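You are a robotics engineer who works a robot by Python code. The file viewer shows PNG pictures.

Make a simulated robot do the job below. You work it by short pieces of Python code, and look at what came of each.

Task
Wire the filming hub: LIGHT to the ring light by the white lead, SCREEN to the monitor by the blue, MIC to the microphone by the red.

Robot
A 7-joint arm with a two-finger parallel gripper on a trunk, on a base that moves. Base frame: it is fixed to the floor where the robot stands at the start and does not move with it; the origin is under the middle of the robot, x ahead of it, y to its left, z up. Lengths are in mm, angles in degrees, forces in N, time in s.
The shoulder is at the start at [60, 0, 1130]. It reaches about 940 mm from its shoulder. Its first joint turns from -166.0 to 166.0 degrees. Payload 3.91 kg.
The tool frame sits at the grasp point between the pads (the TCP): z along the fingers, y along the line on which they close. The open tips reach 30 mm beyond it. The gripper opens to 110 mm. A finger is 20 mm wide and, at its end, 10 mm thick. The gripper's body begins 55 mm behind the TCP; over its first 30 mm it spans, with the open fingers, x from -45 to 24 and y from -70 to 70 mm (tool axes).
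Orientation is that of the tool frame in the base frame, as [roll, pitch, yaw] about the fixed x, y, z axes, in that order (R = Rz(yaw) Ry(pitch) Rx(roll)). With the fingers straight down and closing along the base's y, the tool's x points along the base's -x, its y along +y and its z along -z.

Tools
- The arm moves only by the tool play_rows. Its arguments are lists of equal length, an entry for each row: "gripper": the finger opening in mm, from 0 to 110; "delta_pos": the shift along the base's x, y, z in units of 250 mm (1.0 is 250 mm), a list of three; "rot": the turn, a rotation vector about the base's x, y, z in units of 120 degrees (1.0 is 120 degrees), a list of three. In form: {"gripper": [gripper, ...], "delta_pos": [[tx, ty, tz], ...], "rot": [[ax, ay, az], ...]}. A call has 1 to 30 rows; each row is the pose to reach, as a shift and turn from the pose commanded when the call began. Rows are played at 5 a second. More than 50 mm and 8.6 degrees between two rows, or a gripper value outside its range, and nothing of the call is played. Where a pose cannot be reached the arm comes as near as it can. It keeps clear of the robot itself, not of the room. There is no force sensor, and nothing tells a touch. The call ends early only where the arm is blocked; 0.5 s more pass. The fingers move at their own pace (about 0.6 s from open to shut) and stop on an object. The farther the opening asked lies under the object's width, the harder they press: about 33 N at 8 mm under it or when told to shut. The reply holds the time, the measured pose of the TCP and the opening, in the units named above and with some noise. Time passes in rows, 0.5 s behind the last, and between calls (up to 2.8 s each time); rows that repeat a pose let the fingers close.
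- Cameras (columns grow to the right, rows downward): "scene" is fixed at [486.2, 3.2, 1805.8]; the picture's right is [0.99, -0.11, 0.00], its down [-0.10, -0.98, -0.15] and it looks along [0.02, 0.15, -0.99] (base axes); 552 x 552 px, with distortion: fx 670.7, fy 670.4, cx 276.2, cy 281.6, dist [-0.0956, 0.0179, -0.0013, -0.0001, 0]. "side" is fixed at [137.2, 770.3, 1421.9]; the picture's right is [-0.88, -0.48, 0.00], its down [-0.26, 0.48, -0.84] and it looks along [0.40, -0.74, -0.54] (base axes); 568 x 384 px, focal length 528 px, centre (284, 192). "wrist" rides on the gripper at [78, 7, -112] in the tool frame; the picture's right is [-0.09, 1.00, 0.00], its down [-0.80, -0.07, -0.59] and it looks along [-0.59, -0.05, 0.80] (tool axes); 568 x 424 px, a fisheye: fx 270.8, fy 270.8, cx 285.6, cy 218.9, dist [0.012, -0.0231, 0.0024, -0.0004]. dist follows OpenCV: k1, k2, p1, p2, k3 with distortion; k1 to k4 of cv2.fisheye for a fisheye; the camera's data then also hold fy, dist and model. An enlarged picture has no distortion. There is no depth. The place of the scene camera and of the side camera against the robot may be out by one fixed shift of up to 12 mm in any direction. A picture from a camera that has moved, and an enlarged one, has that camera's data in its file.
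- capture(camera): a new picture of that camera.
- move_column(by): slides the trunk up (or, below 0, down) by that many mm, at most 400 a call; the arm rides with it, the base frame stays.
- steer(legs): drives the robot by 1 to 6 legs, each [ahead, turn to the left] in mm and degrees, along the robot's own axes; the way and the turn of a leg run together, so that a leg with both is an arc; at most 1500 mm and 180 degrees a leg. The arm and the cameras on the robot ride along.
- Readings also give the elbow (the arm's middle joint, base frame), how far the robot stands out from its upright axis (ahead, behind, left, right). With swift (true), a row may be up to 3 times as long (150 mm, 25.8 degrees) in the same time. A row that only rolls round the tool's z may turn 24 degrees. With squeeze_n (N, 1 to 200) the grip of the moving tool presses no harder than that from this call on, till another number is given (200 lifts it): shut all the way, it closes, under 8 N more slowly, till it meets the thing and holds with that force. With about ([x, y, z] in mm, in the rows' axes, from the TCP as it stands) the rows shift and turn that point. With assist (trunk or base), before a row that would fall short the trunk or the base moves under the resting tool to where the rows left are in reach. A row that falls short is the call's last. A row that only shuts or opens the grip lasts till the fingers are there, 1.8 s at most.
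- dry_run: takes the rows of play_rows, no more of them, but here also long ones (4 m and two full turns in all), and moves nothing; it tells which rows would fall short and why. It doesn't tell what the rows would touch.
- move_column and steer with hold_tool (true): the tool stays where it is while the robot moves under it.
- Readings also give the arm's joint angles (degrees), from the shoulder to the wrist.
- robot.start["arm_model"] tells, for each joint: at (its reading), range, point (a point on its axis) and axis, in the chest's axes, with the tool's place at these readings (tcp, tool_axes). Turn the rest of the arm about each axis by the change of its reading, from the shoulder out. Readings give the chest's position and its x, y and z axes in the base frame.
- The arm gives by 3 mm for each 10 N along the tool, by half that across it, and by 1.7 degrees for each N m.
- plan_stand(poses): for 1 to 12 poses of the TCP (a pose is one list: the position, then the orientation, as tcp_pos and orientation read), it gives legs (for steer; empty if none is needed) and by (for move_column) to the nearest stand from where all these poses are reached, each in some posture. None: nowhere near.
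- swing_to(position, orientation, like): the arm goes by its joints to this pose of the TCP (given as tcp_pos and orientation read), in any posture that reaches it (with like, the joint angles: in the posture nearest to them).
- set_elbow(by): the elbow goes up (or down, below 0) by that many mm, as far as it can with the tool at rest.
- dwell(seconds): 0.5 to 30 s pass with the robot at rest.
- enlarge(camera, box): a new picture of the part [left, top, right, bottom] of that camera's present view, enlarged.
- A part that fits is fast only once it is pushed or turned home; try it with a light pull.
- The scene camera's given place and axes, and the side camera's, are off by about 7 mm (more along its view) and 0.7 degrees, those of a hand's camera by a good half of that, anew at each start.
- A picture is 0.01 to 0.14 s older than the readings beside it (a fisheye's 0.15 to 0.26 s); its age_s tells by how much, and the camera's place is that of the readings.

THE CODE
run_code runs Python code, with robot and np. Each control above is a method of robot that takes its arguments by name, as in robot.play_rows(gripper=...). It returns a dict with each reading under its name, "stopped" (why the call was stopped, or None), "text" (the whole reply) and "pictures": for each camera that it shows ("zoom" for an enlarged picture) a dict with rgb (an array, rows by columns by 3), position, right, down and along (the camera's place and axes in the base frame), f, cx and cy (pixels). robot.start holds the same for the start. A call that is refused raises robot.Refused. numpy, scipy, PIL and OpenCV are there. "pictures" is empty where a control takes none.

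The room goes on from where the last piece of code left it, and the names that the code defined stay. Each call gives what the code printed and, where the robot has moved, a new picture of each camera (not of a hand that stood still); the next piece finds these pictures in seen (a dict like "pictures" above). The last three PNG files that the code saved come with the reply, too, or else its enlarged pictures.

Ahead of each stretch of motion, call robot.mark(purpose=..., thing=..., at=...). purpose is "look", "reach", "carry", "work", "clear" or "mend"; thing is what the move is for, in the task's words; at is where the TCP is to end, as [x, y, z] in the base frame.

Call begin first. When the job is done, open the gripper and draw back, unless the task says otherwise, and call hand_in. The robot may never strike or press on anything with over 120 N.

Request:
begin()

```text
The code runs in /workdir/runs/start0.
clock: 0.0
tcp_pos: [304.6, -144.2, 1158.9]
orientation: [180.0, 0.0, -180.0]
gripper_width: 109.8
joint angles: [-38.0, -22.9, -54.8, 131.9, -20.8, 63.3, -4.8]
elbow: [-21.8, -101.5, 1491.4]
trunk travel left (down, up): [-575.0, 35.0]
robot x, y, heading: [-0.3, 0.8, 0.1]
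stands out: [350.0, 255.0, 259.0, 258.0]
chest position: [1.0, 0.0, 1129.0]
chest axes: [[1.0, 0.0, 0.0], [0.0, 1.0, 0.0], [0.0, 0.0, 1.0]]
at 0 s; pictures: scene, wrist, side
```

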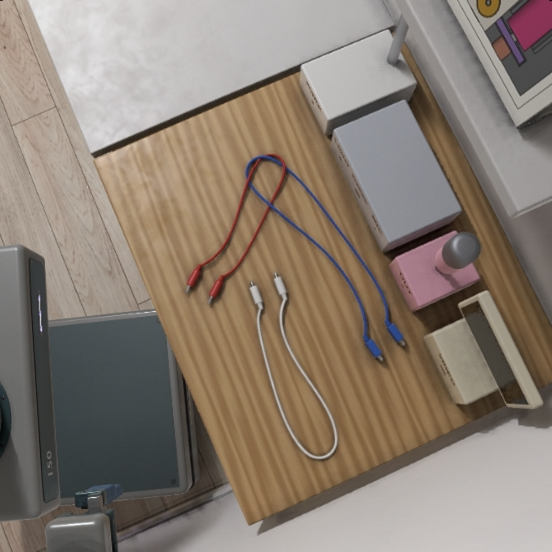

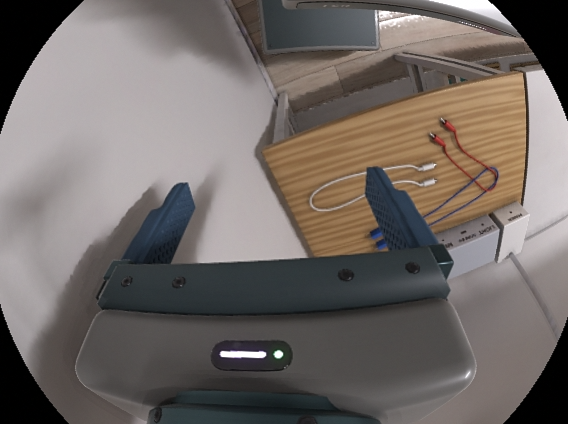

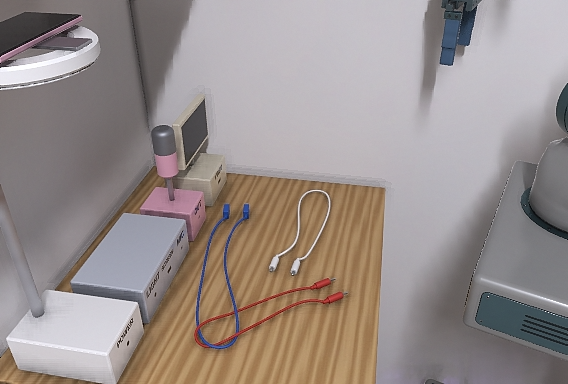

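```python
import numpy as np, cv2
from PIL import Image
print(robot.start.keys())
for k,v in robot.start.items():
    if k!='pictures': print(k, v)
for k,p in robot.start['pictures'].items():
    print(k, {a:b for a,b in p.items() if a!='rgb'})
r=robot.enlarge(camera='side', box=[90,160,250,384])
print(r['text'])
print({a:b for a,b in r['pictures']['zoom'].items() if a!='rgb'}, r['pictures']['zoom']['rgb'].shape)
r2=robot.enlarge(camera='scene', box=[170,240,310,340])
r3=robot.enlarge(camera='scene', box=[340,290,440,390])
```

```text
dict_keys(['stopped', 'text', 'clock', 'tcp_pos', 'orientation', 'gripper_width', 'joint angles', 'elbow', 'trunk travel left (down, up)', 'robot x, y, heading', 'stands out', 'chest position', 'chest axes', 'pictures', 'arm_model'])
stopped None
text clock: 0.0
tcp_pos: [304.6, -144.2, 1158.9]
orientation: [180.0, 0.0, -180.0]
gripper_width: 109.8
joint angles: [-38.0, -22.9, -54.8, 131.9, -20.8, 63.3, -4.8]
elbow: [-21.8, -101.5, 1491.4]
trunk travel left (down, up): [-575.0, 35.0]
robot x, y, heading: [-0.3, 0.8, 0.1]
stands out: [350.0, 255.0, 259.0, 258.0]
chest position: [1.0, 0.0, 1129.0]
chest axes: [[1.0, 0.0, 0.0], [0.0, 1.0, 0.0], [0.0, 0.0, 1.0]]
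clock 0.0
tcp_pos [304.6, -144.2, 1158.9]
orientation [180.0, 0.0, -180.0]
gripper_width 109.8
joint angles [-38.0, -22.9, -54.8, 131.9, -20.8, 63.3, -4.8]
elbow [-21.8, -101.5, 1491.4]
trunk travel left (down, up) [-575.0, 35.0]
robot x, y, heading [-0.3, 0.8, 0.1]
stands out [350.0, 255.0, 259.0, 258.0]
chest position [1.0, 0.0, 1129.0]
chest axes [[1.0, 0.0, 0.0], [0.0, 1.0, 0.0], [0.0, 0.0, 1.0]]
arm_model {'at': [-38.01, -22.89, -54.77, 131.93, -20.82, 63.34, -4.82], 'range': [[-164.0, 164.0], [-84.0, 118.0], [-147.0, 147.0], [2.0, 147.0], [-164.0, 164.0], [-115.0, 115.0], [-172.0, 172.0]], 'point': [[60.0, 0.0, -159.9], [60.0, 0.0, 0.1], [25.1, -27.3, 105.1], [-21.6, -103.0, 358.6], [92.8, -126.2, 339.9], [304.7, -144.1, 233.1], [304.7, -144.1, 163.1]], 'axis': [[0.0, 0.0, -1.0], [-0.6157, 0.788, 0.0], [-0.3065, -0.2395, 0.9212], [0.2378, 0.9179, 0.3178], [0.8905, -0.0753, -0.4487], [0.0843, 0.9964, 0.0001], [0.0, 0.0001, -1.0]], 'slides': [False, False, False, False, False, False, False], 'tcp': [304.7, -144.1, 28.1], 'tool_axes': [[-1.0, 0.0002, 0.0], [0.0002, 1.0, 0.0001], [0.0, 0.0001, -1.0]]}
scene {'position': array([ 486.2,    3.2, 1805.8]), 'right': array([ 0.9944, -0.1058,  0.    ]), 'down': array([-0.1046, -0.9829, -0.1516]), 'along': array([ 0.016 ,  0.1508, -0.9884]), 'f': 670.7, 'cx': 276.2, 'cy': 281.6, 'fy': 670.4, 'dist': array([-0.0956,  0.0179, -0.0013, -0.0001,  0.    ]), 'model': 'radial', 'age_s': 0.047}
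wrist {'position': array([ 224.8, -135.7, 1268.1]), 'right': array([ 8.700e-02,  9.962e-01, -3.000e-04]), 'down': array([ 0.8001, -0.0698,  0.5959]), 'along': array([ 0.5936, -0.0521, -0.8031]), 'f': 270.8, 'cx': 285.6, 'cy': 218.9, 'fy': 270.8, 'dist': array([ 0.012 , -0.0231,  0.0024, -0.0004]), 'model': 'fisheye', 'age_s': 0.241}
side {'position': array([ 137.2,  770.3, 1421.9]), 'right': array([-0.88  , -0.4751,  0.    ]), 'down': array([-0.2575,  0.477 , -0.8403]), 'along': array([ 0.3992, -0.7395, -0.5421]), 'f': 527.5, 'cx': 284.0, 'cy': 192.0, 'age_s': 0.022}
1.71 times; it has an f, cx and cy of its own
{'position': array([ 137.2,  770.3, 1421.9]), 'right': array([-0.88  , -0.4751,  0.    ]), 'down': array([-0.2575,  0.477 , -0.8403]), 'along': array([ 0.3992, -0.7395, -0.5421]), 'f': 904.3, 'cx': 479.4, 'cy': 54.9, 'age_s': 0.022} (384, 568, 3)
at 0 s; pictures: 002_zoom.png, 003_zoom.png, 004_zoom.png
```

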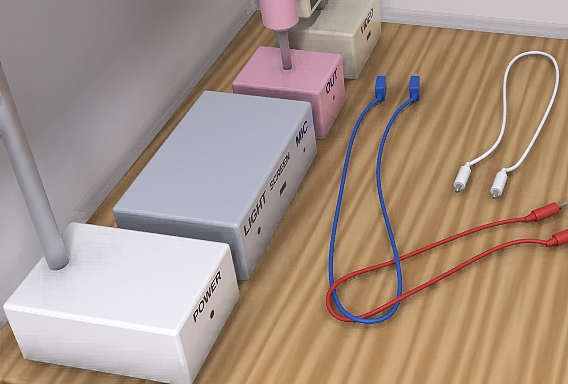

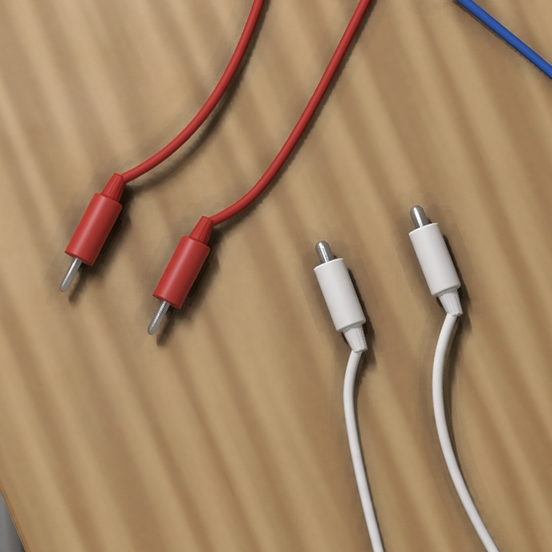

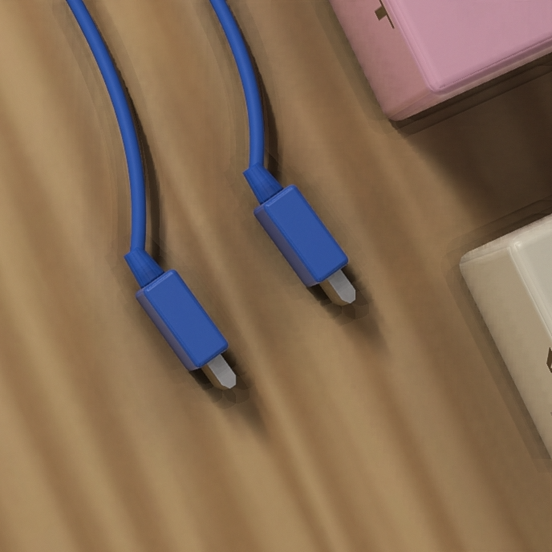

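```python
Z={}
def zoom(name,cam,box):
    r=robot.enlarge(camera=cam, box=box)
    p=r['pictures']['zoom']; Z[name]=p
    print(name, r['text'], p['f'],p['cx'],p['cy'],p['rgb'].shape)
    return p
zoom('s_hub','side',[115,222,215,290+0])
zoom('s_pow','side',[85,300,185,368])
zoom('s_mic','side',[160,155,260,223])
```

```text
s_hub 5.65 times; it has an f, cx and cy of its own 2978.9 956.0 -169.4 (384, 568, 3)
s_pow 5.65 times; it has an f, cx and cy of its own 2978.9 1125.4 -609.9 (384, 568, 3)
s_mic 5.65 times; it has an f, cx and cy of its own 2978.9 701.9 208.9 (384, 568, 3)
at 0 s; pictures: 005_zoom.png, 006_zoom.png, 007_zoom.png
```

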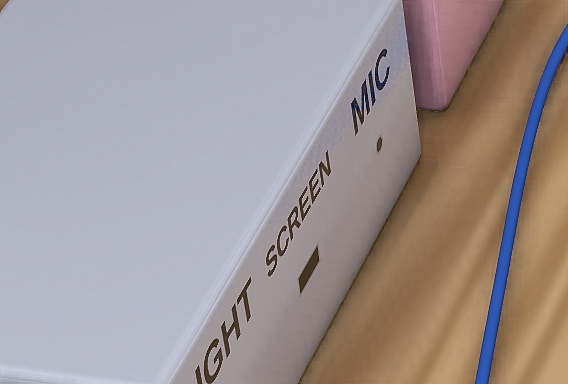

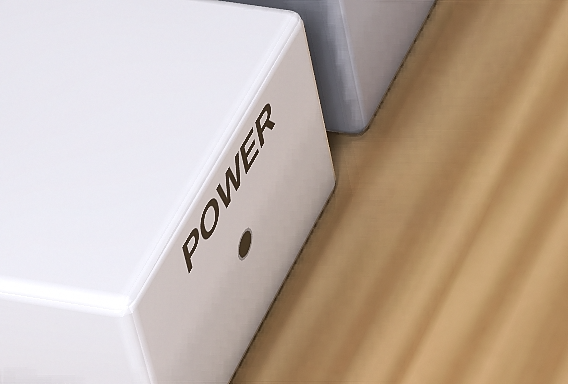

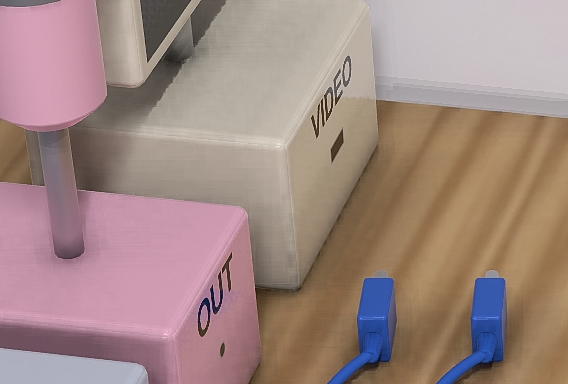

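```python
zoom('c_pow','scene',[280,50,380,150])
zoom('c_hub','scene',[315,140,415,240])
zoom('c_mic','scene',[370,230,470,330])
```

```text
c_pow 5.38 times; it has an f, cx and cy of its own 3611.3 -17.3 1263.1 (552, 552, 3)
c_hub 5.46 times; it has an f, cx and cy of its own 3662.6 -212.2 779.3 (552, 552, 3)
c_mic 5.44 times; it has an f, cx and cy of its own 3647.4 -511.3 284.4 (552, 552, 3)
at 0 s; pictures: 008_zoom.png, 009_zoom.png, 010_zoom.png
```

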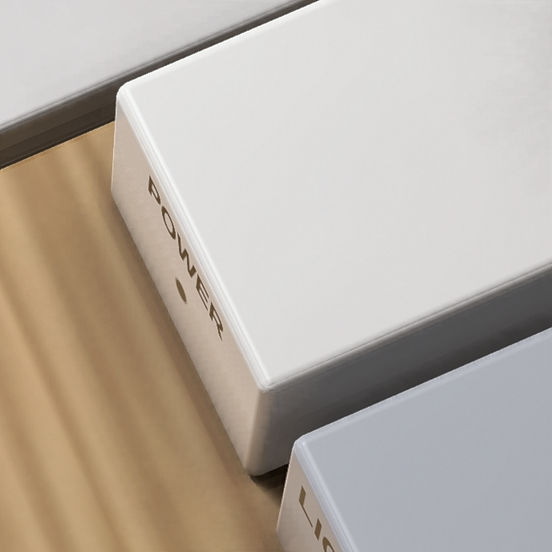

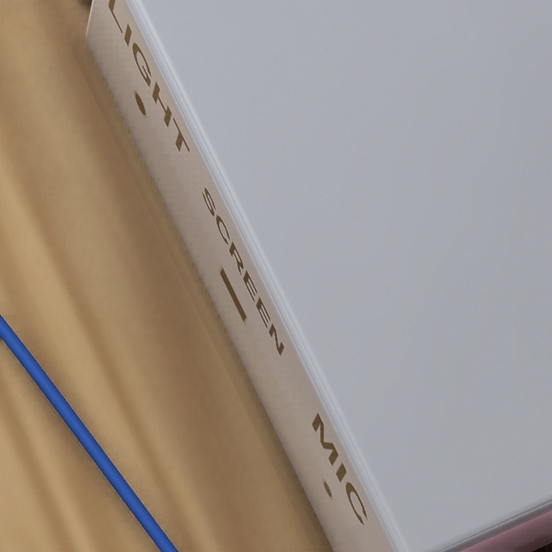

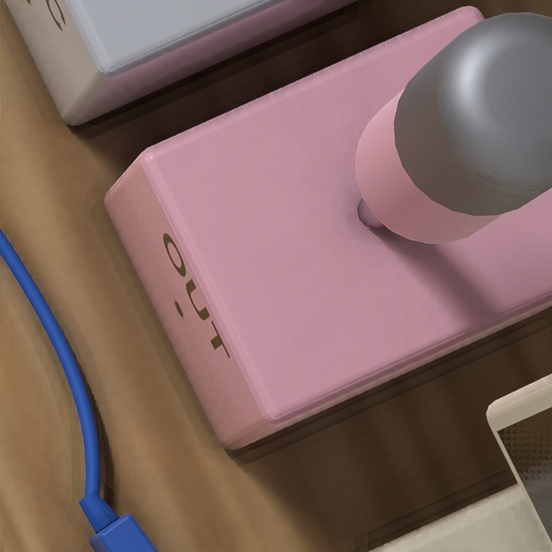

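```python
zoom('c_vid','scene',[410,320,510,420])
zoom('s_light','side',[105,255,205,323])
zoom('c_ring','scene',[300,0,460,160])
```

```text
c_vid 5.34 times; it has an f, cx and cy of its own 3581.8 -717.6 -203.5 (552, 552, 3)
s_light 5.65 times; it has an f, cx and cy of its own 2978.9 1012.5 -355.8 (384, 568, 3)
c_ring 3.32 times; it has an f, cx and cy of its own 2228.9 -76.4 957.2 (552, 552, 3)
at 0 s; pictures: 011_zoom.png, 012_zoom.png, 013_zoom.png
```

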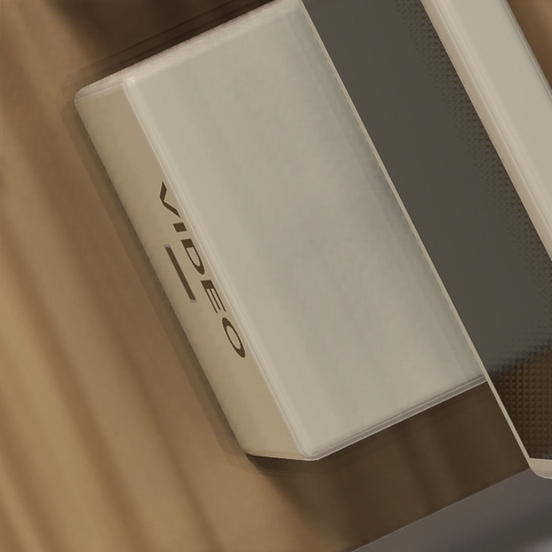

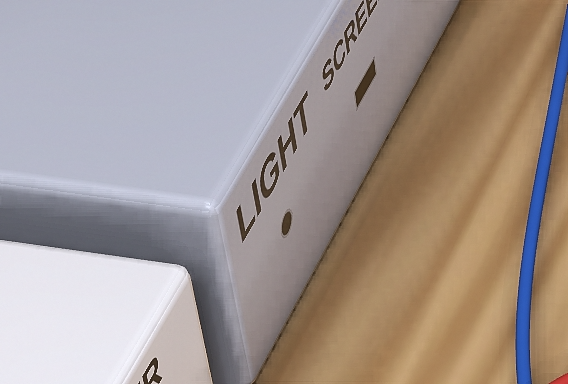

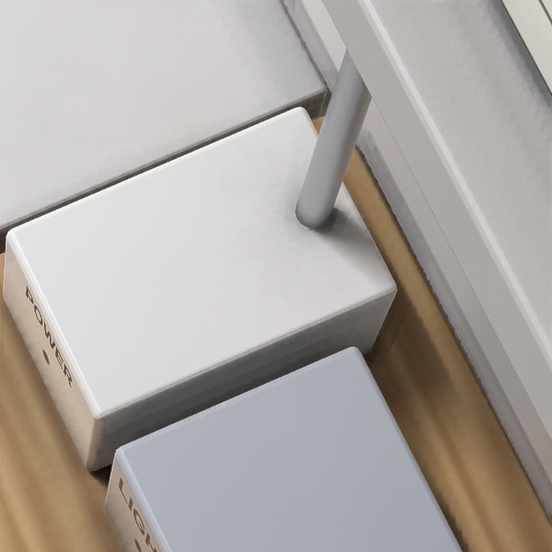

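```python
zoom('s_wr','side',[258,242,358,310])
zoom('s_ring','side',[0,0,240,162])
zoom('s_cross','side',[170,292,270,360])
```

```text
s_wr 5.65 times; it has an f, cx and cy of its own 2978.9 148.5 -282.4 (384, 568, 3)
s_ring 2.37 times; it has an f, cx and cy of its own 1248.5 672.1 454.4 (384, 568, 3)
s_cross 5.65 times; it has an f, cx and cy of its own 2978.9 645.4 -564.7 (384, 568, 3)
at 0 s; pictures: 014_zoom.png, 015_zoom.png, 016_zoom.png
```

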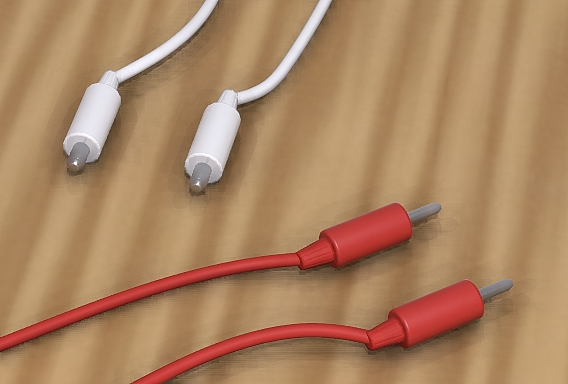

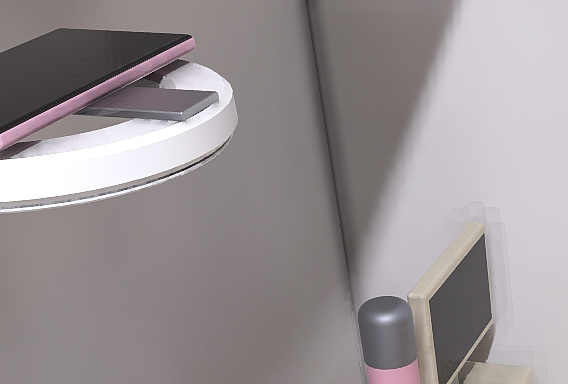

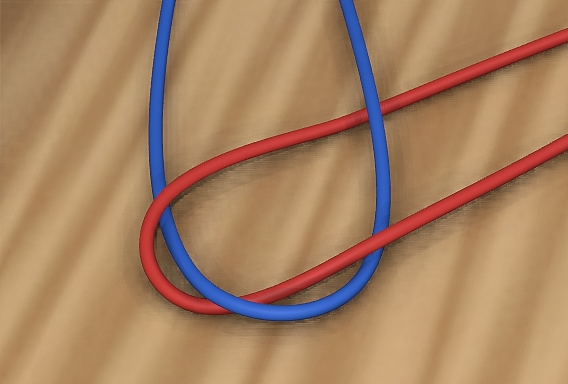

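```python
def ray(p,u,v):
    u=float(u);v=float(v)
    fy=p.get('fy',p['f'])
    if p.get('model')=='fisheye':
        K=np.array([[p['f'],0,p['cx']],[0,fy,p['cy']],[0,0,1]])
        xy=cv2.fisheye.undistortPoints(np.array([[[u,v]]]),K,np.array(p['dist']))[0,0]
    elif p.get('model')=='radial':
        K=np.array([[p['f'],0,p['cx']],[0,fy,p['cy']],[0,0,1]])
        xy=cv2.undistortPoints(np.array([[[u,v]]]),K,np.array(p['dist']))[0,0]
    else:
        xy=np.array([(u-p['cx'])/p['f'],(v-p['cy'])/fy])
    d=xy[0]*np.array(p['right'])+xy[1]*np.array(p['down'])+np.array(p['along'])
    return np.array(p['position'],float), d/np.linalg.norm(d)
def proj(p,X):
    X=np.atleast_2d(np.array(X,float))-np.array(p['position'])
    c=np.stack([X@np.array(p['right']),X@np.array(p['down']),X@np.array(p['along'])],1)
    fy=p.get('fy',p['f'])
    K=np.array([[p['f'],0,p['cx']],[0,fy,p['cy']],[0,0,1]])
    if p.get('model')=='fisheye':
        r=np.hypot(c[:,0],c[:,1]); th=np.arctan2(r,c[:,2]); k=p['dist']
        td=th*(1+k[0]*th**2+k[1]*th**4+k[2]*th**6+k[3]*th**8)
        s=td/np.maximum(r,1e-9)
        return np.stack([p['cx']+p['f']*s*c[:,0],p['cy']+fy*s*c[:,1]],1)
    if p.get('model')=='radial':
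        return cv2.projectPoints(c,np.zeros(3),np.zeros(3),K,np.array(p['dist']))[0][:,0]
    return np.stack([p['cx']+p['f']*c[:,0]/c[:,2],p['cy']+fy*c[:,1]/c[:,2]],1)
def tri(*obs):
    A=np.zeros((3,3));b=np.zeros(3);R=[]
    for p,u,v in obs:
        if isinstance(p,str): p=Z[p]
        o,d=ray(p,u,v);M=np.eye(3)-np.outer(d,d);A+=M;b+=M@o;R.append((o,d))
    X=np.linalg.solve(A,b)
    return X,[round(float(np.linalg.norm(np.cross(X-o,d))),2) for o,d in R]
def onz(p,u,v,z):
    if isinstance(p,str): p=Z[p]
    o,d=ray(p,u,v); return o+d*(z-o[2])/d[2]
np.set_printoptions(precision=2,suppress=True)
Z['c_wr']=r2['pictures']['zoom'];Z['c_blue']=r3['pictures']['zoom'];Z['s_all']=r['pictures']['zoom']
Z['scene']=robot.start['pictures']['scene'];Z['side']=robot.start['pictures']['side'];Z['w0']=robot.start['pictures']['wrist']
P={
'POWER':[('c_pow',181,291),('s_pow',245,244)],
'LIGHT':[('c_hub',140.5,104),('s_light',286.5,223)],
'SCREEN':[('c_hub',233,295),('s_hub',309.5,269)],
'MIC':[('c_hub',327.5,489),('s_hub',379.5,144.5)],
'OUT':[('c_mic',179,309),('s_mic',222.5,349.5)],
'VIDEO':[('c_vid',180,274),('s_mic',337.5,145)],
'w1tip':[('c_wr',321,242),('s_wr',197,191)],
'w2tip':[('c_wr',415,206),('s_wr',74,171)],
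'w1tail':[('c_wr',358,350),('s_wr',232,94)],
'w2tail':[('c_wr',453,315),('s_wr',113,74)],
'r1tip':[('c_wr',63,291),('s_wr',513,283)],
'r2tip':[('c_wr',151,334),('s_wr',441,206)],
'r1tail':[('c_wr',119,176),('s_wr',369,340)],
'r2tail':[('c_wr',207,219),('s_wr',300,260)],
'b1tip':[('c_blue',232,387),('s_mic',492,272)],
'b2tip':[('c_blue',352,303),('s_mic',382,272)],
'powTR':[('c_pow',266,386),('s_pow',299,14)],
'powTL':[('c_pow',119,92),('s_pow',128,306)],
'powBR':[('c_pow',252,475),('s_pow',335,188)],
'hubTL':[('c_pow',298,440),('s_light',211,207)],
'micTR':[('c_mic',272,420),('s_mic',245,208)],
'vidTL':[('c_vid',128,80),('s_mic',285,143)],
'vidBL':[('c_vid',76,97),('s_mic',299,288)],
'deskcorner':[('scene',249,524),('side',386,187)],
'michead':[('scene',462,247),('side',163,130)],
}
X0={}
for k,v in P.items():
    X0[k],e=tri(*v);print(k,X0[k],e)
```

```text
POWER [584.27 422.2  830.  ] [4.33, 4.33]
LIGHT [614.82 326.84 830.88] [5.13, 5.13]
SCREEN [632.97 269.6  831.36] [5.62, 5.62]
MIC [651.36 212.58 831.44] [6.04, 6.04]
OUT [680.58 122.   831.71] [6.68, 6.68]
VIDEO [722.    -6.86 831.88] [7.5, 7.5]
w1tip [458.8  157.56 802.75] [6.88, 6.88]
w2tip [496.45 167.58 802.99] [6.73, 6.73]
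w1tail [468.76 114.25 805.4 ] [6.81, 6.81]
w2tail [506.57 123.73 805.79] [6.49, 6.49]
r1tip [357.89 149.39 802.74] [7.23, 7.23]
r2tip [390.04 129.09 803.2 ] [7.27, 7.27]
r1tail [384.29 191.7  803.99] [6.33, 6.33]
r2tail [416.46 171.24 804.05] [6.4, 6.4]
b1tip [638.79  17.34 814.54] [7.21, 7.21]
b2tip [674.1   36.23 814.61] [7.14, 7.14]
powTR [600.19 377.34 864.16] [4.94, 4.94]
powTL [570.93 468.31 862.25] [3.8, 3.8]
powBR [600.94 377.05 798.08] [5.22, 5.22]
hubTL [606.54 359.55 868.07] [4.93, 4.93]
micTR [693.63  86.37 865.03] [6.85, 6.85]
vidTL [707.25  44.57 865.02] [7.74, 7.74]
vidBL [707.18  44.36 802.01] [7.95, 7.95]
deskcorner [ 415.78 -198.35  799.53] [10.07, 10.07]
michead [ 723.23  139.5  1014.58] [4.75, 4.75]
at 0 s; pictures: none, as the robot has not moved
```

```python
zoom('w0_plugs','wrist',[405,105,505,195])
zoom('w0_hub','wrist',[435,195,535,270])
zoom('s_fing','side',[410,0,510,68])
print({a:b for a,b in Z['w0_hub'].items() if a!='rgb'})
```

```text
w0_plugs 3.05 times; it has an f, cx and cy of its own 826.5 -390.5 571.6 (568, 568, 3)
w0_hub 2.82 times; it has an f, cx and cy of its own 763.7 -469.9 226.5 (568, 568, 3)
s_fing 5.65 times; it has an f, cx and cy of its own 2978.9 -709.9 1084.2 (384, 568, 3)
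{'position': array([ 224.8, -135.7, 1268.1]), 'right': array([ 0.09,  1.  , -0.  ]), 'down': array([ 0.8 , -0.07,  0.6 ]), 'along': array([ 0.59, -0.05, -0.8 ]), 'f': 763.7, 'cx': -469.9, 'cy': 226.5, 'age_s': 0.241}
at 0 s; pictures: 017_zoom.png, 018_zoom.png, 019_zoom.png
```

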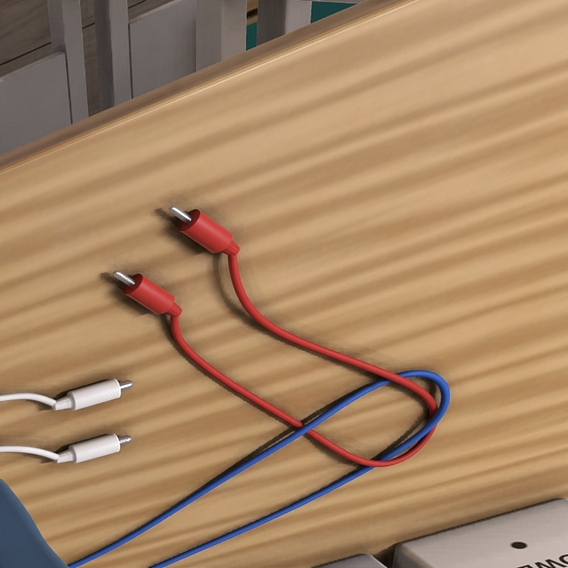

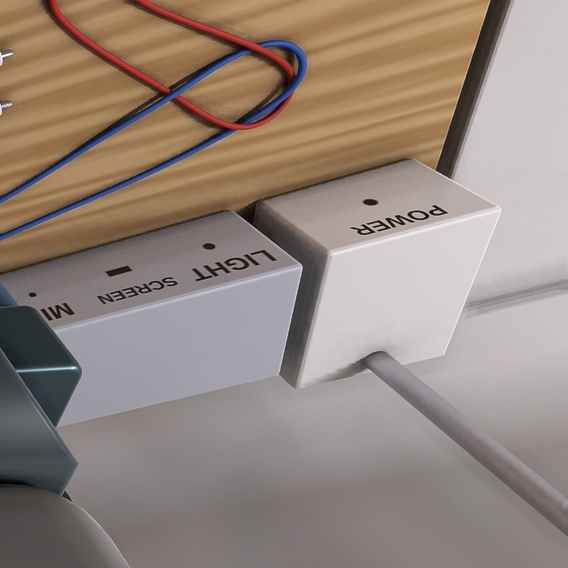

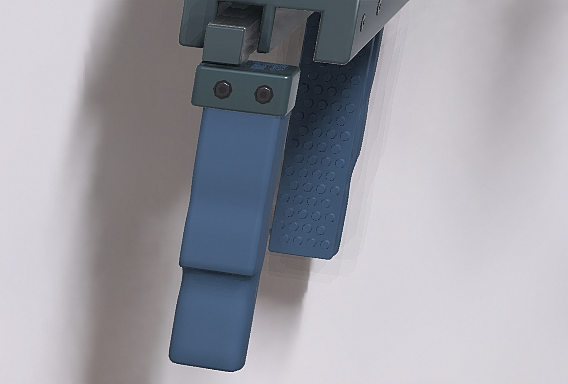

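```python
p=zoom('s_blue','side',[205,190,270,234])
p=zoom('w0_fr','wrist',[340,150,470,290])
p=zoom('w0_fl','wrist',[90,160,220,300])
```

```text
s_blue 8.73 times; it has an f, cx and cy of its own 4603.8 689.8 17.5 (384, 568, 3)
w0_fr 3.31 times; it has an f, cx and cy of its own 897.1 -181.9 279.2 (568, 568, 3)
w0_fl 3.12 times; it has an f, cx and cy of its own 845.7 776.8 237.5 (568, 568, 3)
at 0 s; pictures: 020_zoom.png, 021_zoom.png, 022_zoom.png
```

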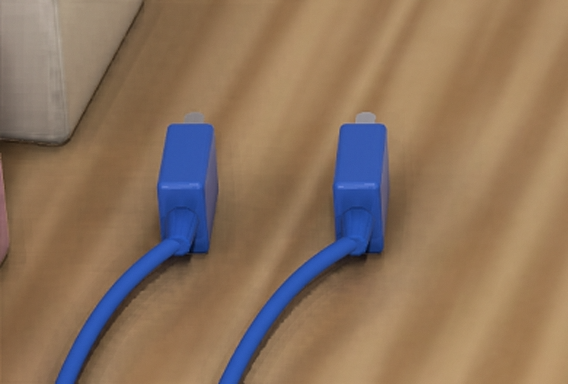

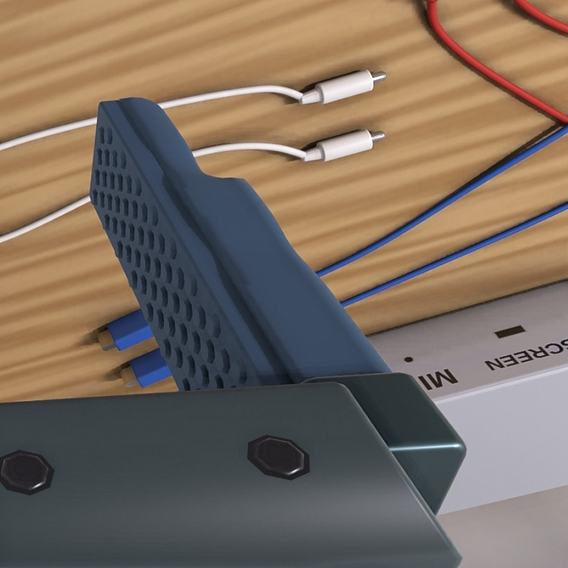

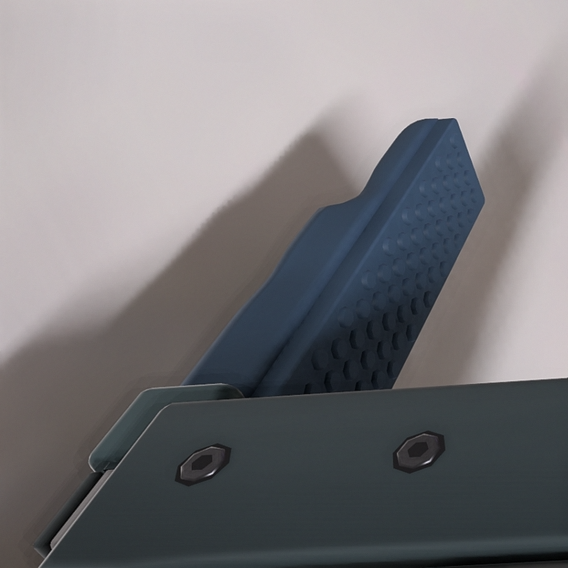

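```python
for i in range(4):
    c=robot.capture(camera='wrist')
    p=c['pictures']['wrist']
    print(c['text'], [k for k in c], p['position'], np.round(np.array(p['along'])*1000,1), np.round(np.array(p['right'])*1000,1), p['age_s'])
help(robot.play_rows)
print([a for a in dir(robot) if not a.startswith('_')])
```

```text
taken ['stopped', 'text', 'taken', 'pictures'] [ 224.8 -135.7 1268.1] [ 593.6  -52.1 -803.1] [ 87.  996.2  -0.3] 0.241
taken ['stopped', 'text', 'taken', 'pictures'] [ 224.8 -135.7 1268.1] [ 593.6  -52.1 -803.1] [ 87.  996.2  -0.3] 0.241
taken ['stopped', 'text', 'taken', 'pictures'] [ 224.8 -135.7 1268.1] [ 593.6  -52.1 -803.1] [ 87.  996.2  -0.3] 0.241
taken ['stopped', 'text', 'taken', 'pictures'] [ 224.8 -135.7 1268.1] [ 593.6  -52.1 -803.1] [ 87.  996.2  -0.3] 0.241
Help on function call in module __main__:

call(**given)

['Refused', 'start']
at 0 s; pictures: none, as the robot has not moved
```

```python
from scipy.spatial.transform import Rotation as Rot
from scipy.optimize import least_squares
def blob(name,u,v,r=22):
    im=Z[name]['rgb'].astype(float).mean(2)
    u0=int(round(u));v0=int(round(v))
    y0=max(v0-r,0);x0=max(u0-r,0)
    w=im[y0:v0+r+1,x0:u0+r+1]
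    lo=np.median(im[v0-1:v0+2,u0-1:u0+2]);hi=np.median(w)
    m=(w<(lo+hi)/2).astype(np.uint8)
    n,lab=cv2.connectedComponents(m,connectivity=4)
    mm=lab==lab[v0-y0,u0-x0]
    ys,xs=np.nonzero(mm)
    return round(xs.mean()+x0,2),round(ys.mean()+y0,2),int(mm.sum())
for a in [('c_pow',181,291),('s_pow',245,244),('c_hub',140.5,104),('s_light',286.5,223),('c_hub',233,295,35),('s_hub',309.5,269,35),('c_hub',327.5,489),('s_hub',379.5,144.5),('c_mic',179,309),('s_mic',222.5,349.5),('c_vid',180,274,40),('s_mic',337.5,145,30),('w0_hub',371,202),('w0_hub',209,246),('w0_hub',119,271),('w0_hub',33,294),('w0_fr',409,360),('w0_fr',509,332)]:
    print(a,blob(*a))
def show(name,box,s=4,fn='crop.png',pts=None):
    im=Z[name]['rgb'] if isinstance(name,str) else name['rgb']
    x0,y0,x1,y1=box
    c=cv2.resize(im[y0:y1,x0:x1],None,fx=s,fy=s,interpolation=cv2.INTER_CUBIC)
    c=np.ascontiguousarray(c)
    if pts is not None:
        for u,v in pts: cv2.drawMarker(c,(int(round((u-x0+.5)*s-.5)),int(round((v-y0+.5)*s-.5))),(0,255,0),cv2.MARKER_CROSS,9,1)
    Image.fromarray(c).save(fn)
# nominal finger corners drawn on the close-ups
tcp0=np.array([304.6,-144.2,1158.9]);R0=Rot.from_euler('xyz',[180,0,-180],degrees=True).as_matrix()
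F=np.array([[x,y,30] for x in(-10,10) for y in(-65,-55,55,65)],float)
for nm in ['w0_fr','w0_fl','s_fing']:
    q=proj(Z[nm],tcp0+F@R0.T);print(nm,q.round(0).tolist())
    h,w=Z[nm]['rgb'].shape[:2]
    show(nm,[0,0,w,h],1.5,nm+'.png',q)
```

```text
('c_pow', 181, 291) (np.float64(180.49), np.float64(290.1), 100)
('s_pow', 245, 244) (np.float64(244.55), np.float64(243.84), 233)
('c_hub', 140.5, 104) (np.float64(139.73), np.float64(103.43), 97)
('s_light', 286.5, 223) (np.float64(286.23), np.float64(222.84), 167)
('c_hub', 233, 295, 35) (np.float64(232.5), np.float64(294.16), 258)
('s_hub', 309.5, 269, 35) (np.float64(308.4), np.float64(269.35), 355)
('c_hub', 327.5, 489) (np.float64(327.2), np.float64(488.86), 49)
('s_hub', 379.5, 144.5) (np.float64(378.96), np.float64(144.11), 56)
('c_mic', 179, 309) (np.float64(178.52), np.float64(308.67), 52)
('s_mic', 222.5, 349.5) (np.float64(221.98), np.float64(349.28), 47)
('c_vid', 180, 274, 40) (np.float64(179.91), np.float64(273.07), 287)
('s_mic', 337.5, 145, 30) (np.float64(336.63), np.float64(145.32), 183)
('w0_hub', 371, 202) (np.float64(369.79), np.float64(201.63), 71)
('w0_hub', 209, 246) (np.float64(208.56), np.float64(245.78), 59)
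('w0_hub', 119, 271) (np.float64(118.26), np.float64(270.69), 137)
('w0_hub', 33, 294) (np.float64(32.09), np.float64(294.43), 23)
('w0_fr', 409, 360) (np.float64(408.12), np.float64(359.03), 34)
('w0_fr', 509, 332) (np.float64(509.55), np.float64(331.31), 194)
w0_fr [[-529.0, 247.0], [-477.0, 244.0], [117.0, 200.0], [173.0, 196.0], [-565.0, 154.0], [-509.0, 149.0], [130.0, 99.0], [191.0, 94.0]]
w0_fl [[450.0, 208.0], [499.0, 204.0], [1058.0, 163.0], [1111.0, 159.0], [415.0, 119.0], [468.0, 115.0], [1071.0, 67.0], [1128.0, 63.0]]
s_fing [[256.0, 251.0], [248.0, 260.0], [159.0, 363.0], [149.0, 373.0], [319.0, 261.0], [312.0, 269.0], [228.0, 374.0], [219.0, 385.0]]
at 0 s; pictures: w0_fr.png, w0_fl.png, s_fing.png
```

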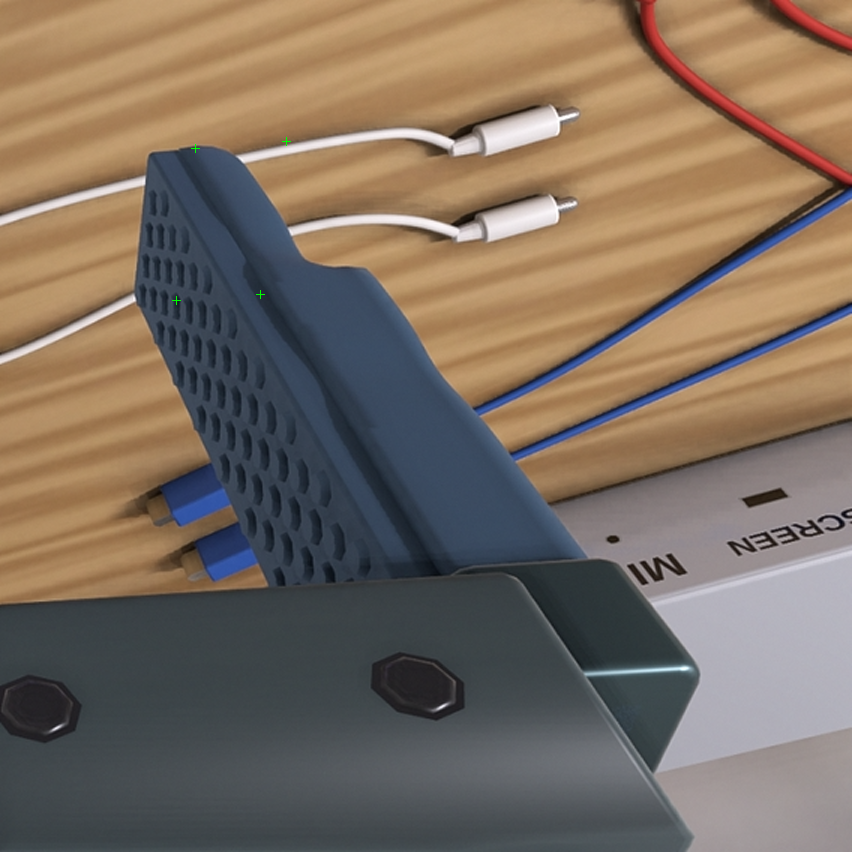

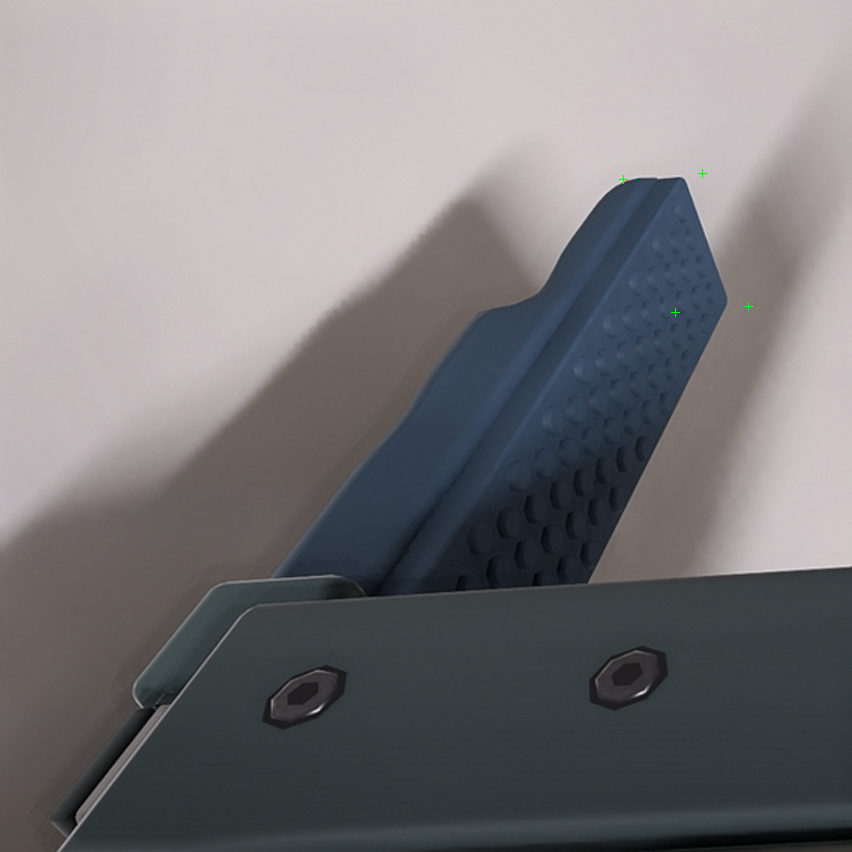

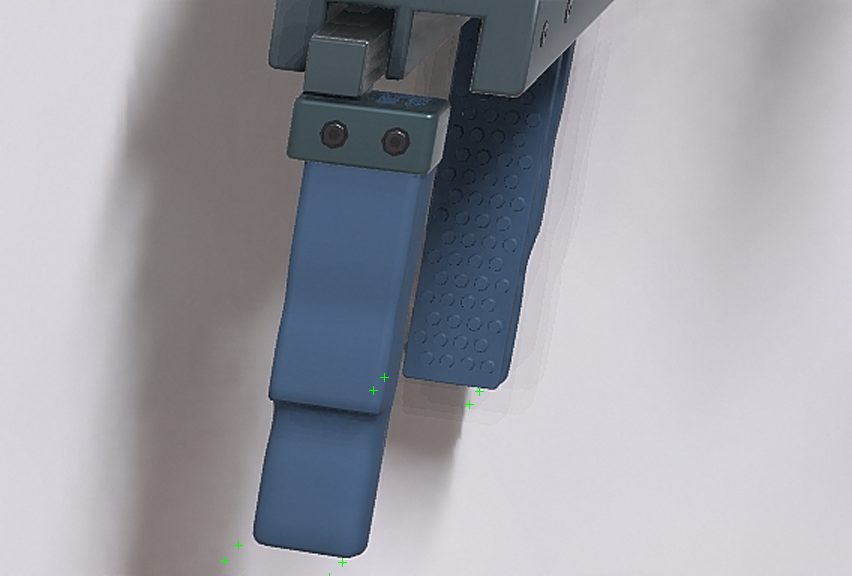

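```python
def camof(name):
    p=Z[name]
    if np.linalg.norm(np.array(p['position'])-Z['scene']['position'])<1: return 'scene'
    if np.linalg.norm(np.array(p['position'])-Z['side']['position'])<1: return 'side'
    return 'wrist'
def Rc(p):
    M=np.stack([p['right'],p['down'],p['along']],1).astype(float)
    U,_,Vt=np.linalg.svd(M);return U@Vt
R0=Rot.from_euler('xyz',[180,0,-180],degrees=True).as_matrix()
MR=R0.T@Rc(Z['w0'])            # reported camera axes in the tool frame
MP=np.array([79.,7.7,-110.8])  # reported camera place in the tool frame (refined from readings)
def hand(p):
    if isinstance(p,str): p=Z[p]
    R=Rc(p)@MR.T; return np.array(p['position'])-R@MP,R
CAL={'scene':np.zeros(6),'side':np.zeros(6),'wrist':np.zeros(6)}
def fix(name,cal=None):
    cal=cal or CAL
    p=dict(Z[name]);c=camof(name);d=cal[c];R=Rc(p)
    R2=R@Rot.from_rotvec(np.radians(d[3:])).as_matrix()
    p['position']=np.array(p['position'])+(R@MR.T@d[:3] if c=='wrist' else d[:3])
    p['right'],p['down'],p['along']=R2.T
    return p
OBS=[]   # (picture, point, u, v, sigma px)
TOBS=[]  # (picture, wrist picture giving the hand pose, tool point, u, v, sigma)
def add(pt,*o,s=0.7):
    for n,u,v in o: OBS.append((n,pt,u,v,s))
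add('POWER',('c_pow',180.49,290.1),('s_pow',244.55,243.84),('w0_hub',369.79,201.63))
add('LIGHT',('c_hub',139.73,103.43),('s_light',286.23,222.84),('w0_hub',208.56,245.78))
add('SCREEN',('c_hub',232.5,294.16),('s_hub',308.4,269.35),('w0_hub',118.26,270.69),('w0_fr',509.55,331.31))
add('MIC',('c_hub',327.2,488.86),('s_hub',378.96,144.11),('w0_hub',32.09,294.43),('w0_fr',408.12,359.03))
add('OUT',('c_mic',178.52,308.67),('s_mic',221.98,349.28))
add('VIDEO',('c_vid',179.7,273.3),('s_mic',336.8,145.2),s=1)
add('w1tip',('c_wr',321,242),('s_wr',197,186),('w0_fr',386,75),('w0_plugs',132,383),s=2)
add('w2tip',('c_wr',415,206),('s_wr',74,166),('w0_fr',384.5,134.5),('w0_plugs',131,437),s=2)
add('r1tip',('c_wr',63,291),('s_wr',513,283),('w0_plugs',171,209),s=2)
add('r2tip',('c_wr',151,334),('s_wr',441,206),('w0_plugs',114,274),s=2)
add('powTR',('c_pow',266,386),('s_pow',299,14),('w0_hub',329,252),s=2.5)
add('powTL',('c_pow',119,92),('s_pow',128,306),('w0_hub',500,209),s=2.5)
add('hubTL',('c_pow',298,440),('s_light',211,207),('w0_hub',301,265),s=2.5)
add('deskcorner',('scene',249,524),('side',386,187),('w0',263,149),s=1.5)
TOBS+= [('w0_fr','w0',(9.8,54.9,30),100.3,101.7,2),('w0_fr','w0',(-9.8,54.9,30),89.7,197.7,2),
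        ('w0_fl','w0',(9.8,-54.9,30),454.5,118.3,2),('w0_fl','w0',(-9.8,-54.9,30),484.5,200.3,2),
        ('s_fing','w0',(-9.8,-54.9,30),268.3,251.7,3),('s_fing','w0',(9.8,-54.9,30),331,259,3)]
PT={}
def BA(verbose=True):
    global CAL
    names=sorted({o[1] for o in OBS})
    x0=[CAL['scene'],CAL['side'],CAL['wrist']]
    for n in names:
        x0.append(PT[n] if n in PT else tri(*[(fix(o[0]),o[2],o[3]) for o in OBS if o[1]==n])[0])
    x0=np.concatenate(x0);pics=sorted({o[0] for o in OBS}|{o[0] for o in TOBS})
    HP=[hand(o[1])[0]+hand(o[1])[1]@np.array(o[2]) for o in TOBS]
    def res(x):
        cal={'scene':x[:6],'side':x[6:12],'wrist':x[12:18]};Q=dict(zip(names,x[18:].reshape(-1,3)))
        fp={n:fix(n,cal) for n in pics};r=[]
        for n,pt,u,v,s in OBS: r+=list((proj(fp[n],Q[pt])[0]-[u,v])/s)
        for o,X in zip(TOBS,HP): r+=list((proj(fp[o[0]],X)[0]-o[3:5])/o[5])
        r+=list(x[:3]/9)+list(x[3:6]/.6)+list(x[6:9]/9)+list(x[9:12]/.6)+list(x[12:15]/3)+list(x[15:18]/.35)
        return np.array(r)
    s=least_squares(res,x0,loss='soft_l1',f_scale=2,x_scale='jac')
    x=s.x;CAL={'scene':x[:6],'side':x[6:12],'wrist':x[12:18]};PT.update(dict(zip(names,x[18:].reshape(-1,3))))
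    sd=np.sqrt(np.diag(np.linalg.inv(s.jac.T@s.jac)))
    if verbose:
        print('rms',np.sqrt(np.mean(s.fun**2)));print(CAL);print('sd',sd[:18])
        for i,n in enumerate(names): print(n,PT[n],'+-',sd[18+3*i:21+3*i])
        for i,o in enumerate(OBS+TOBS):
            e=s.fun[2*i:2*i+2]
            if np.abs(e).max()>2: print('big',o,e)
BA()
```

```text
rms 0.4106173802208991
{'scene': array([-9.07, -1.73, -2.73,  0.29, -0.26,  0.23]), 'side': array([-1.21,  0.4 , -9.55,  0.27, -0.3 , -0.1 ]), 'wrist': array([ 1.85,  4.22, -1.51,  0.13,  0.16,  0.11])}
sd [6.92 5.01 4.82 0.34 0.4  0.19 3.82 7.62 4.83 0.29 0.26 0.24 0.76 0.84
 0.64 0.28 0.26 0.16]
LIGHT [606.25 332.24 832.47] +- [3.29 3.77 3.79]
MIC [643.29 218.35 832.24] +- [3.31 3.08 3.61]
OUT [672.68 128.11 832.09] +- [3.37 2.64 3.54]
POWER [575.38 427.09 832.66] +- [3.3  4.4  3.96]
SCREEN [624.73 275.4  832.39] +- [3.29 3.41 3.69]
VIDEO [714.32  -0.23 831.91] +- [3.51 2.28 3.57]
deskcorner [ 409.26 -189.44  800.53] +- [2.73 2.61 5.16]
hubTL [598.17 364.64 868.77] +- [3.3  3.97 3.74]
powTL [561.99 472.84 864.73] +- [3.32 4.71 3.96]
powTR [591.69 382.35 865.14] +- [3.3  4.09 3.79]
r1tip [352.32 155.59 806.01] +- [2.06 2.5  3.35]
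r2tip [384.25 135.21 806.  ] +- [2.11 2.41 3.32]
w1tip [452.14 163.41 806.89] +- [2.37 2.61 3.39]
w2tip [489.43 173.27 806.77] +- [2.54 2.71 3.45]
at 0 s; pictures: none, as the robot has not moved
```

```python
S=np.array([PT[k] for k in ['POWER','LIGHT','SCREEN','MIC','OUT','VIDEO']])
tv=S[0]-S[-1];tv[2]=0;tv/=np.linalg.norm(tv);nv=np.array([tv[1],-tv[0],0]);PSI=np.degrees(np.arctan2(nv[1],nv[0]));print(PSI)
def D(X): X=np.array(X);return np.array([X@nv,X@tv,X[2]])
for s_ in S: print(D(s_))
def T(*o): return tri(*[(fix(n),u,v) for n,u,v in o])
def Oz(n,u,v,z): return onz(fix(n),u,v,z)
for k,v in P.items():
    X,e=T(*v);print(k,X,D(X),e)
zoom('c_mon','scene',[430,220,552,420])
zoom('s_mon','side',[110,85,260,215])
zoom('w0_ring','wrist',[450,230,568,400])
```

```text
18.010623181475818
[679.24 228.26 832.66]
[679.27 128.51 832.47]
[679.27  68.75 832.39]
[679.28   8.76 832.24]
[679.33 -86.16 832.09]
[ 679.24 -221.08  831.91]
POWER [575.51 426.91 832.36] [679.3  228.04 832.36] [0.01, 0.01]
LIGHT [606.4  332.1  832.27] [679.37 128.33 832.27] [0.05, 0.05]
SCREEN [624.74 275.09 832.31] [679.19  68.45 832.31] [0.11, 0.11]
MIC [643.3  218.27 832.03] [679.27   8.67 832.03] [0.12, 0.12]
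OUT [672.72 127.96 831.92] [679.33 -86.31 831.92] [0.13, 0.13]
VIDEO [714.28  -0.47 831.89] [ 679.14 -221.3   831.89] [0.1, 0.1]
w1tip [452.04 163.71 805.21] [480.51  15.92 805.21] [0.03, 0.03]
w2tip [489.36 173.65 805.2 ] [519.08  13.84 805.2 ] [0.05, 0.05]
w1tail [462.07 120.57 807.64] [476.71 -28.2  807.64] [0.28, 0.28]
w2tail [499.56 129.99 807.78] [515.28 -30.84 807.78] [0.44, 0.44]
r1tip [352.1  155.58 805.88] [382.95  39.09 805.88] [0.01, 0.01]
r2tip [384.   135.38 806.06] [407.04  10.02 806.06] [0.03, 0.03]
r1tail [378.09 197.7  807.09] [420.69  71.11 807.09] [0.54, 0.54]
r2tail [410.03 177.33 806.85] [444.77  41.87 806.85] [0.48, 0.48]
b1tip [631.28  23.88 815.42] [ 607.73 -172.48  815.42] [0.15, 0.15]
b2tip [666.38  42.62 815.23] [ 646.91 -165.51  815.23] [0.06, 0.06]
powTR [591.72 382.38 865.29] [680.96 180.69 865.29] [0.36, 0.36]
powTL [562.07 472.76 864.44] [680.7  275.81 864.44] [0.04, 0.04]
powBR [592.22 382.   800.64] [681.32 180.17 800.64] [0.43, 0.43]
hubTL [598.15 364.69 868.94] [681.59 161.88 868.94] [0.22, 0.22]
micTR [686.02  92.3  864.49] [ 680.94 -124.34  864.49] [0.14, 0.14]
vidTL [699.71  50.59 864.39] [ 681.07 -168.23  864.39] [0.74, 0.74]
vidBL [699.26  50.71 802.61] [ 680.67 -167.98  802.61] [0.81, 0.81]
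deskcorner [ 410.28 -189.77  802.92] [ 331.5  -307.32  802.92] [1.25, 1.25]
michead [ 716.35  144.78 1011.31] [ 726.01  -83.81 1011.31] [1.13, 1.13]
c_mon 2.70 times; it has an f, cx and cy of its own 1813.9 -233.7 168.9 (552, 552, 3)
s_mon 2.95 times; it has an f, cx and cy of its own 1558.2 576.4 316.1 (384, 568, 3)
w0_ring 1.00 times; it has an f, cx and cy of its own 270.8 -12.8 -12.8 (568, 568, 3)
at 0 s; pictures: 027_zoom.png, 028_zoom.png, 029_zoom.png
```

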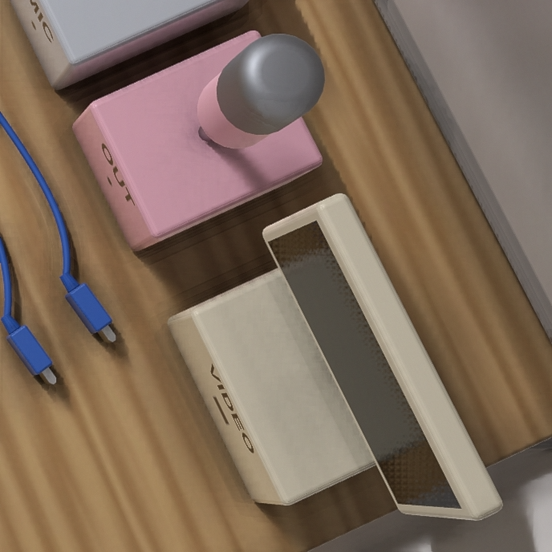

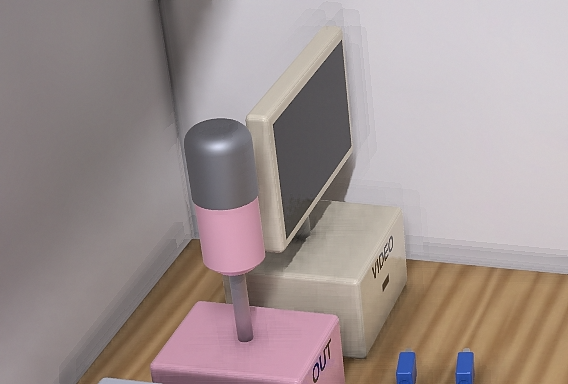

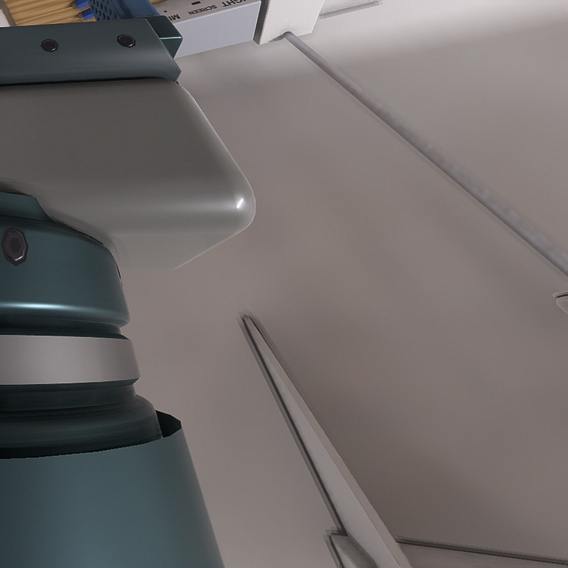

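```python
for k,o in {'monTL':[('c_mon',317,203),('s_mon',271,122)],'monTR':[('c_mon',466,519),('s_mon',343,32)],'monBL':[('c_mon',263,233),('s_mon',283,250)],'polebase':[('c_mon',205,135),('s_mon',244,338)],'wallcorner':[('scene',552,385),('side',156,167)]}.items():
    X,e=T(*o);print(k,D(X),e)
UP=np.array([0,0,1.])
def W(n,t,z): return n*nv+t*tv+z*UP
def RR(psi,tilt=0,roll=0):
    f=np.array([np.cos(np.radians(psi)),np.sin(np.radians(psi)),0]);l=np.cross(UP,f);th=np.radians(tilt)
    R=np.stack([-f*np.cos(th)-UP*np.sin(th),l,-UP*np.cos(th)+f*np.sin(th)],1)
    return Rot.from_rotvec(f*np.radians(roll)).as_matrix()@R
CMD={'p':hand('w0')[0].copy(),'R':R0.copy(),'g':110.}
print(CMD['p'])
LOG=[]
def mkrows(poses):
    return dict(gripper=[float(np.clip(g,0,110)) for p,R,g in poses],
      delta_pos=[((np.array(p)-CMD['p'])/250).tolist() for p,R,g in poses],
      rot=[(Rot.from_matrix(R@CMD['R'].T).as_rotvec(degrees=True)/120).tolist() for p,R,g in poses])
def play(poses,**kw):
    r=robot.play_rows(**mkrows(poses),**kw)
    p,R,g=poses[-1];CMD.update(p=np.array(p,float),R=R,g=g)
    LOG.append(r);print(r['text'])
    if r['stopped']: print('STOPPED',r['stopped'])
    print('cmd',CMD['p'],'read-cmd',np.array(r['tcp_pos'])-CMD['p'],list(r['pictures']))
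    return r
from scipy.interpolate import PchipInterpolator
def path(keys,v=38,w=7,nmin=3,start=None):
    # keys: (pos,(psi,tilt,roll),grip); smooth path from the commanded pose, eased at both ends
    k0=start or (CMD['p'],ANG[0],CMD['g'])
    K=np.array([np.r_[k[0],k[1],k[2]] for k in [k0]+list(keys)],float)
    seg=np.maximum(np.linalg.norm(np.diff(K[:,:3],axis=0),axis=1)/v,np.linalg.norm(np.diff(K[:,3:6],axis=0),axis=1)/w)+1e-3
    s=np.r_[0,np.cumsum(seg)];f=PchipInterpolator(s,K)
    u=np.linspace(0,s[-1],400);Q=f(u)
    d=np.maximum(np.linalg.norm(np.diff(Q[:,:3],axis=0),axis=1)/v,np.linalg.norm(np.diff(Q[:,3:6],axis=0),axis=1)/w)+1e-9
    L=np.r_[0,np.cumsum(d)];N=max(nmin,int(np.ceil(L[-1]/0.8)))
    tt=np.linspace(0,1,1001);vel=np.minimum(1,np.minimum(tt,1-tt)/0.2+.02);pos=np.cumsum(vel);pos=(pos-pos[0])/(pos[-1]-pos[0])
    q=f(np.interp(np.interp(np.arange(1,N+1)/N,tt,pos)*L[-1],L,u))
    return [(a[:3],RR(*a[3:6]),a[6]) for a in q],tuple(K[-1,3:6])
ANG=[(0.,0.,0.)]
def go(keys,v=38,w=7,nmin=3,tail=(),**kw):
    ps,a=path(keys,v,w,nmin)
    ps=ps+[(ps[-1][0],ps[-1][1],g) for g in tail]
    print(len(ps),'rows');r=play(ps,**kw);ANG[0]=a;return r
def dry(keys):
    r=robot.dry_run(**mkrows([(k[0],RR(*k[1]),k[2]) for k in keys]));print(r['text']);return r
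dry([([495,150,930],(103,10,0),40),([495,150,833],(103,10,0),40),(W(640,128,858),(18,10,0),0),(W(660,128,858),(18,10,0),0),([457,140,833],(103,10,0),40),(W(660,228,858),(18,10,0),0)])
```

```text
monTL [ 721.31 -144.    991.45] [1.88, 1.88]
monTR [ 720.55 -295.46  989.7 ] [0.83, 0.83]
monBL [ 722.52 -145.75  897.49] [0.29, 0.29]
polebase [729.3  -86.58 865.24] [1.3, 1.3]
wallcorner [ 846.46 -311.04  793.31] [15.76, 15.76]
[ 303.8 -143.4 1157.3]
would fall short: row 3, 4, 5, 6 (row 3: joint 1, 2 at its end (1 is at the shoulder); short by 48.0 mm and 21.0 degrees; another posture of the arm reaches the last pose; with assist the robot looks for a place from which the rows are in reach)
at 0 s; pictures: scene, wrist, side
```

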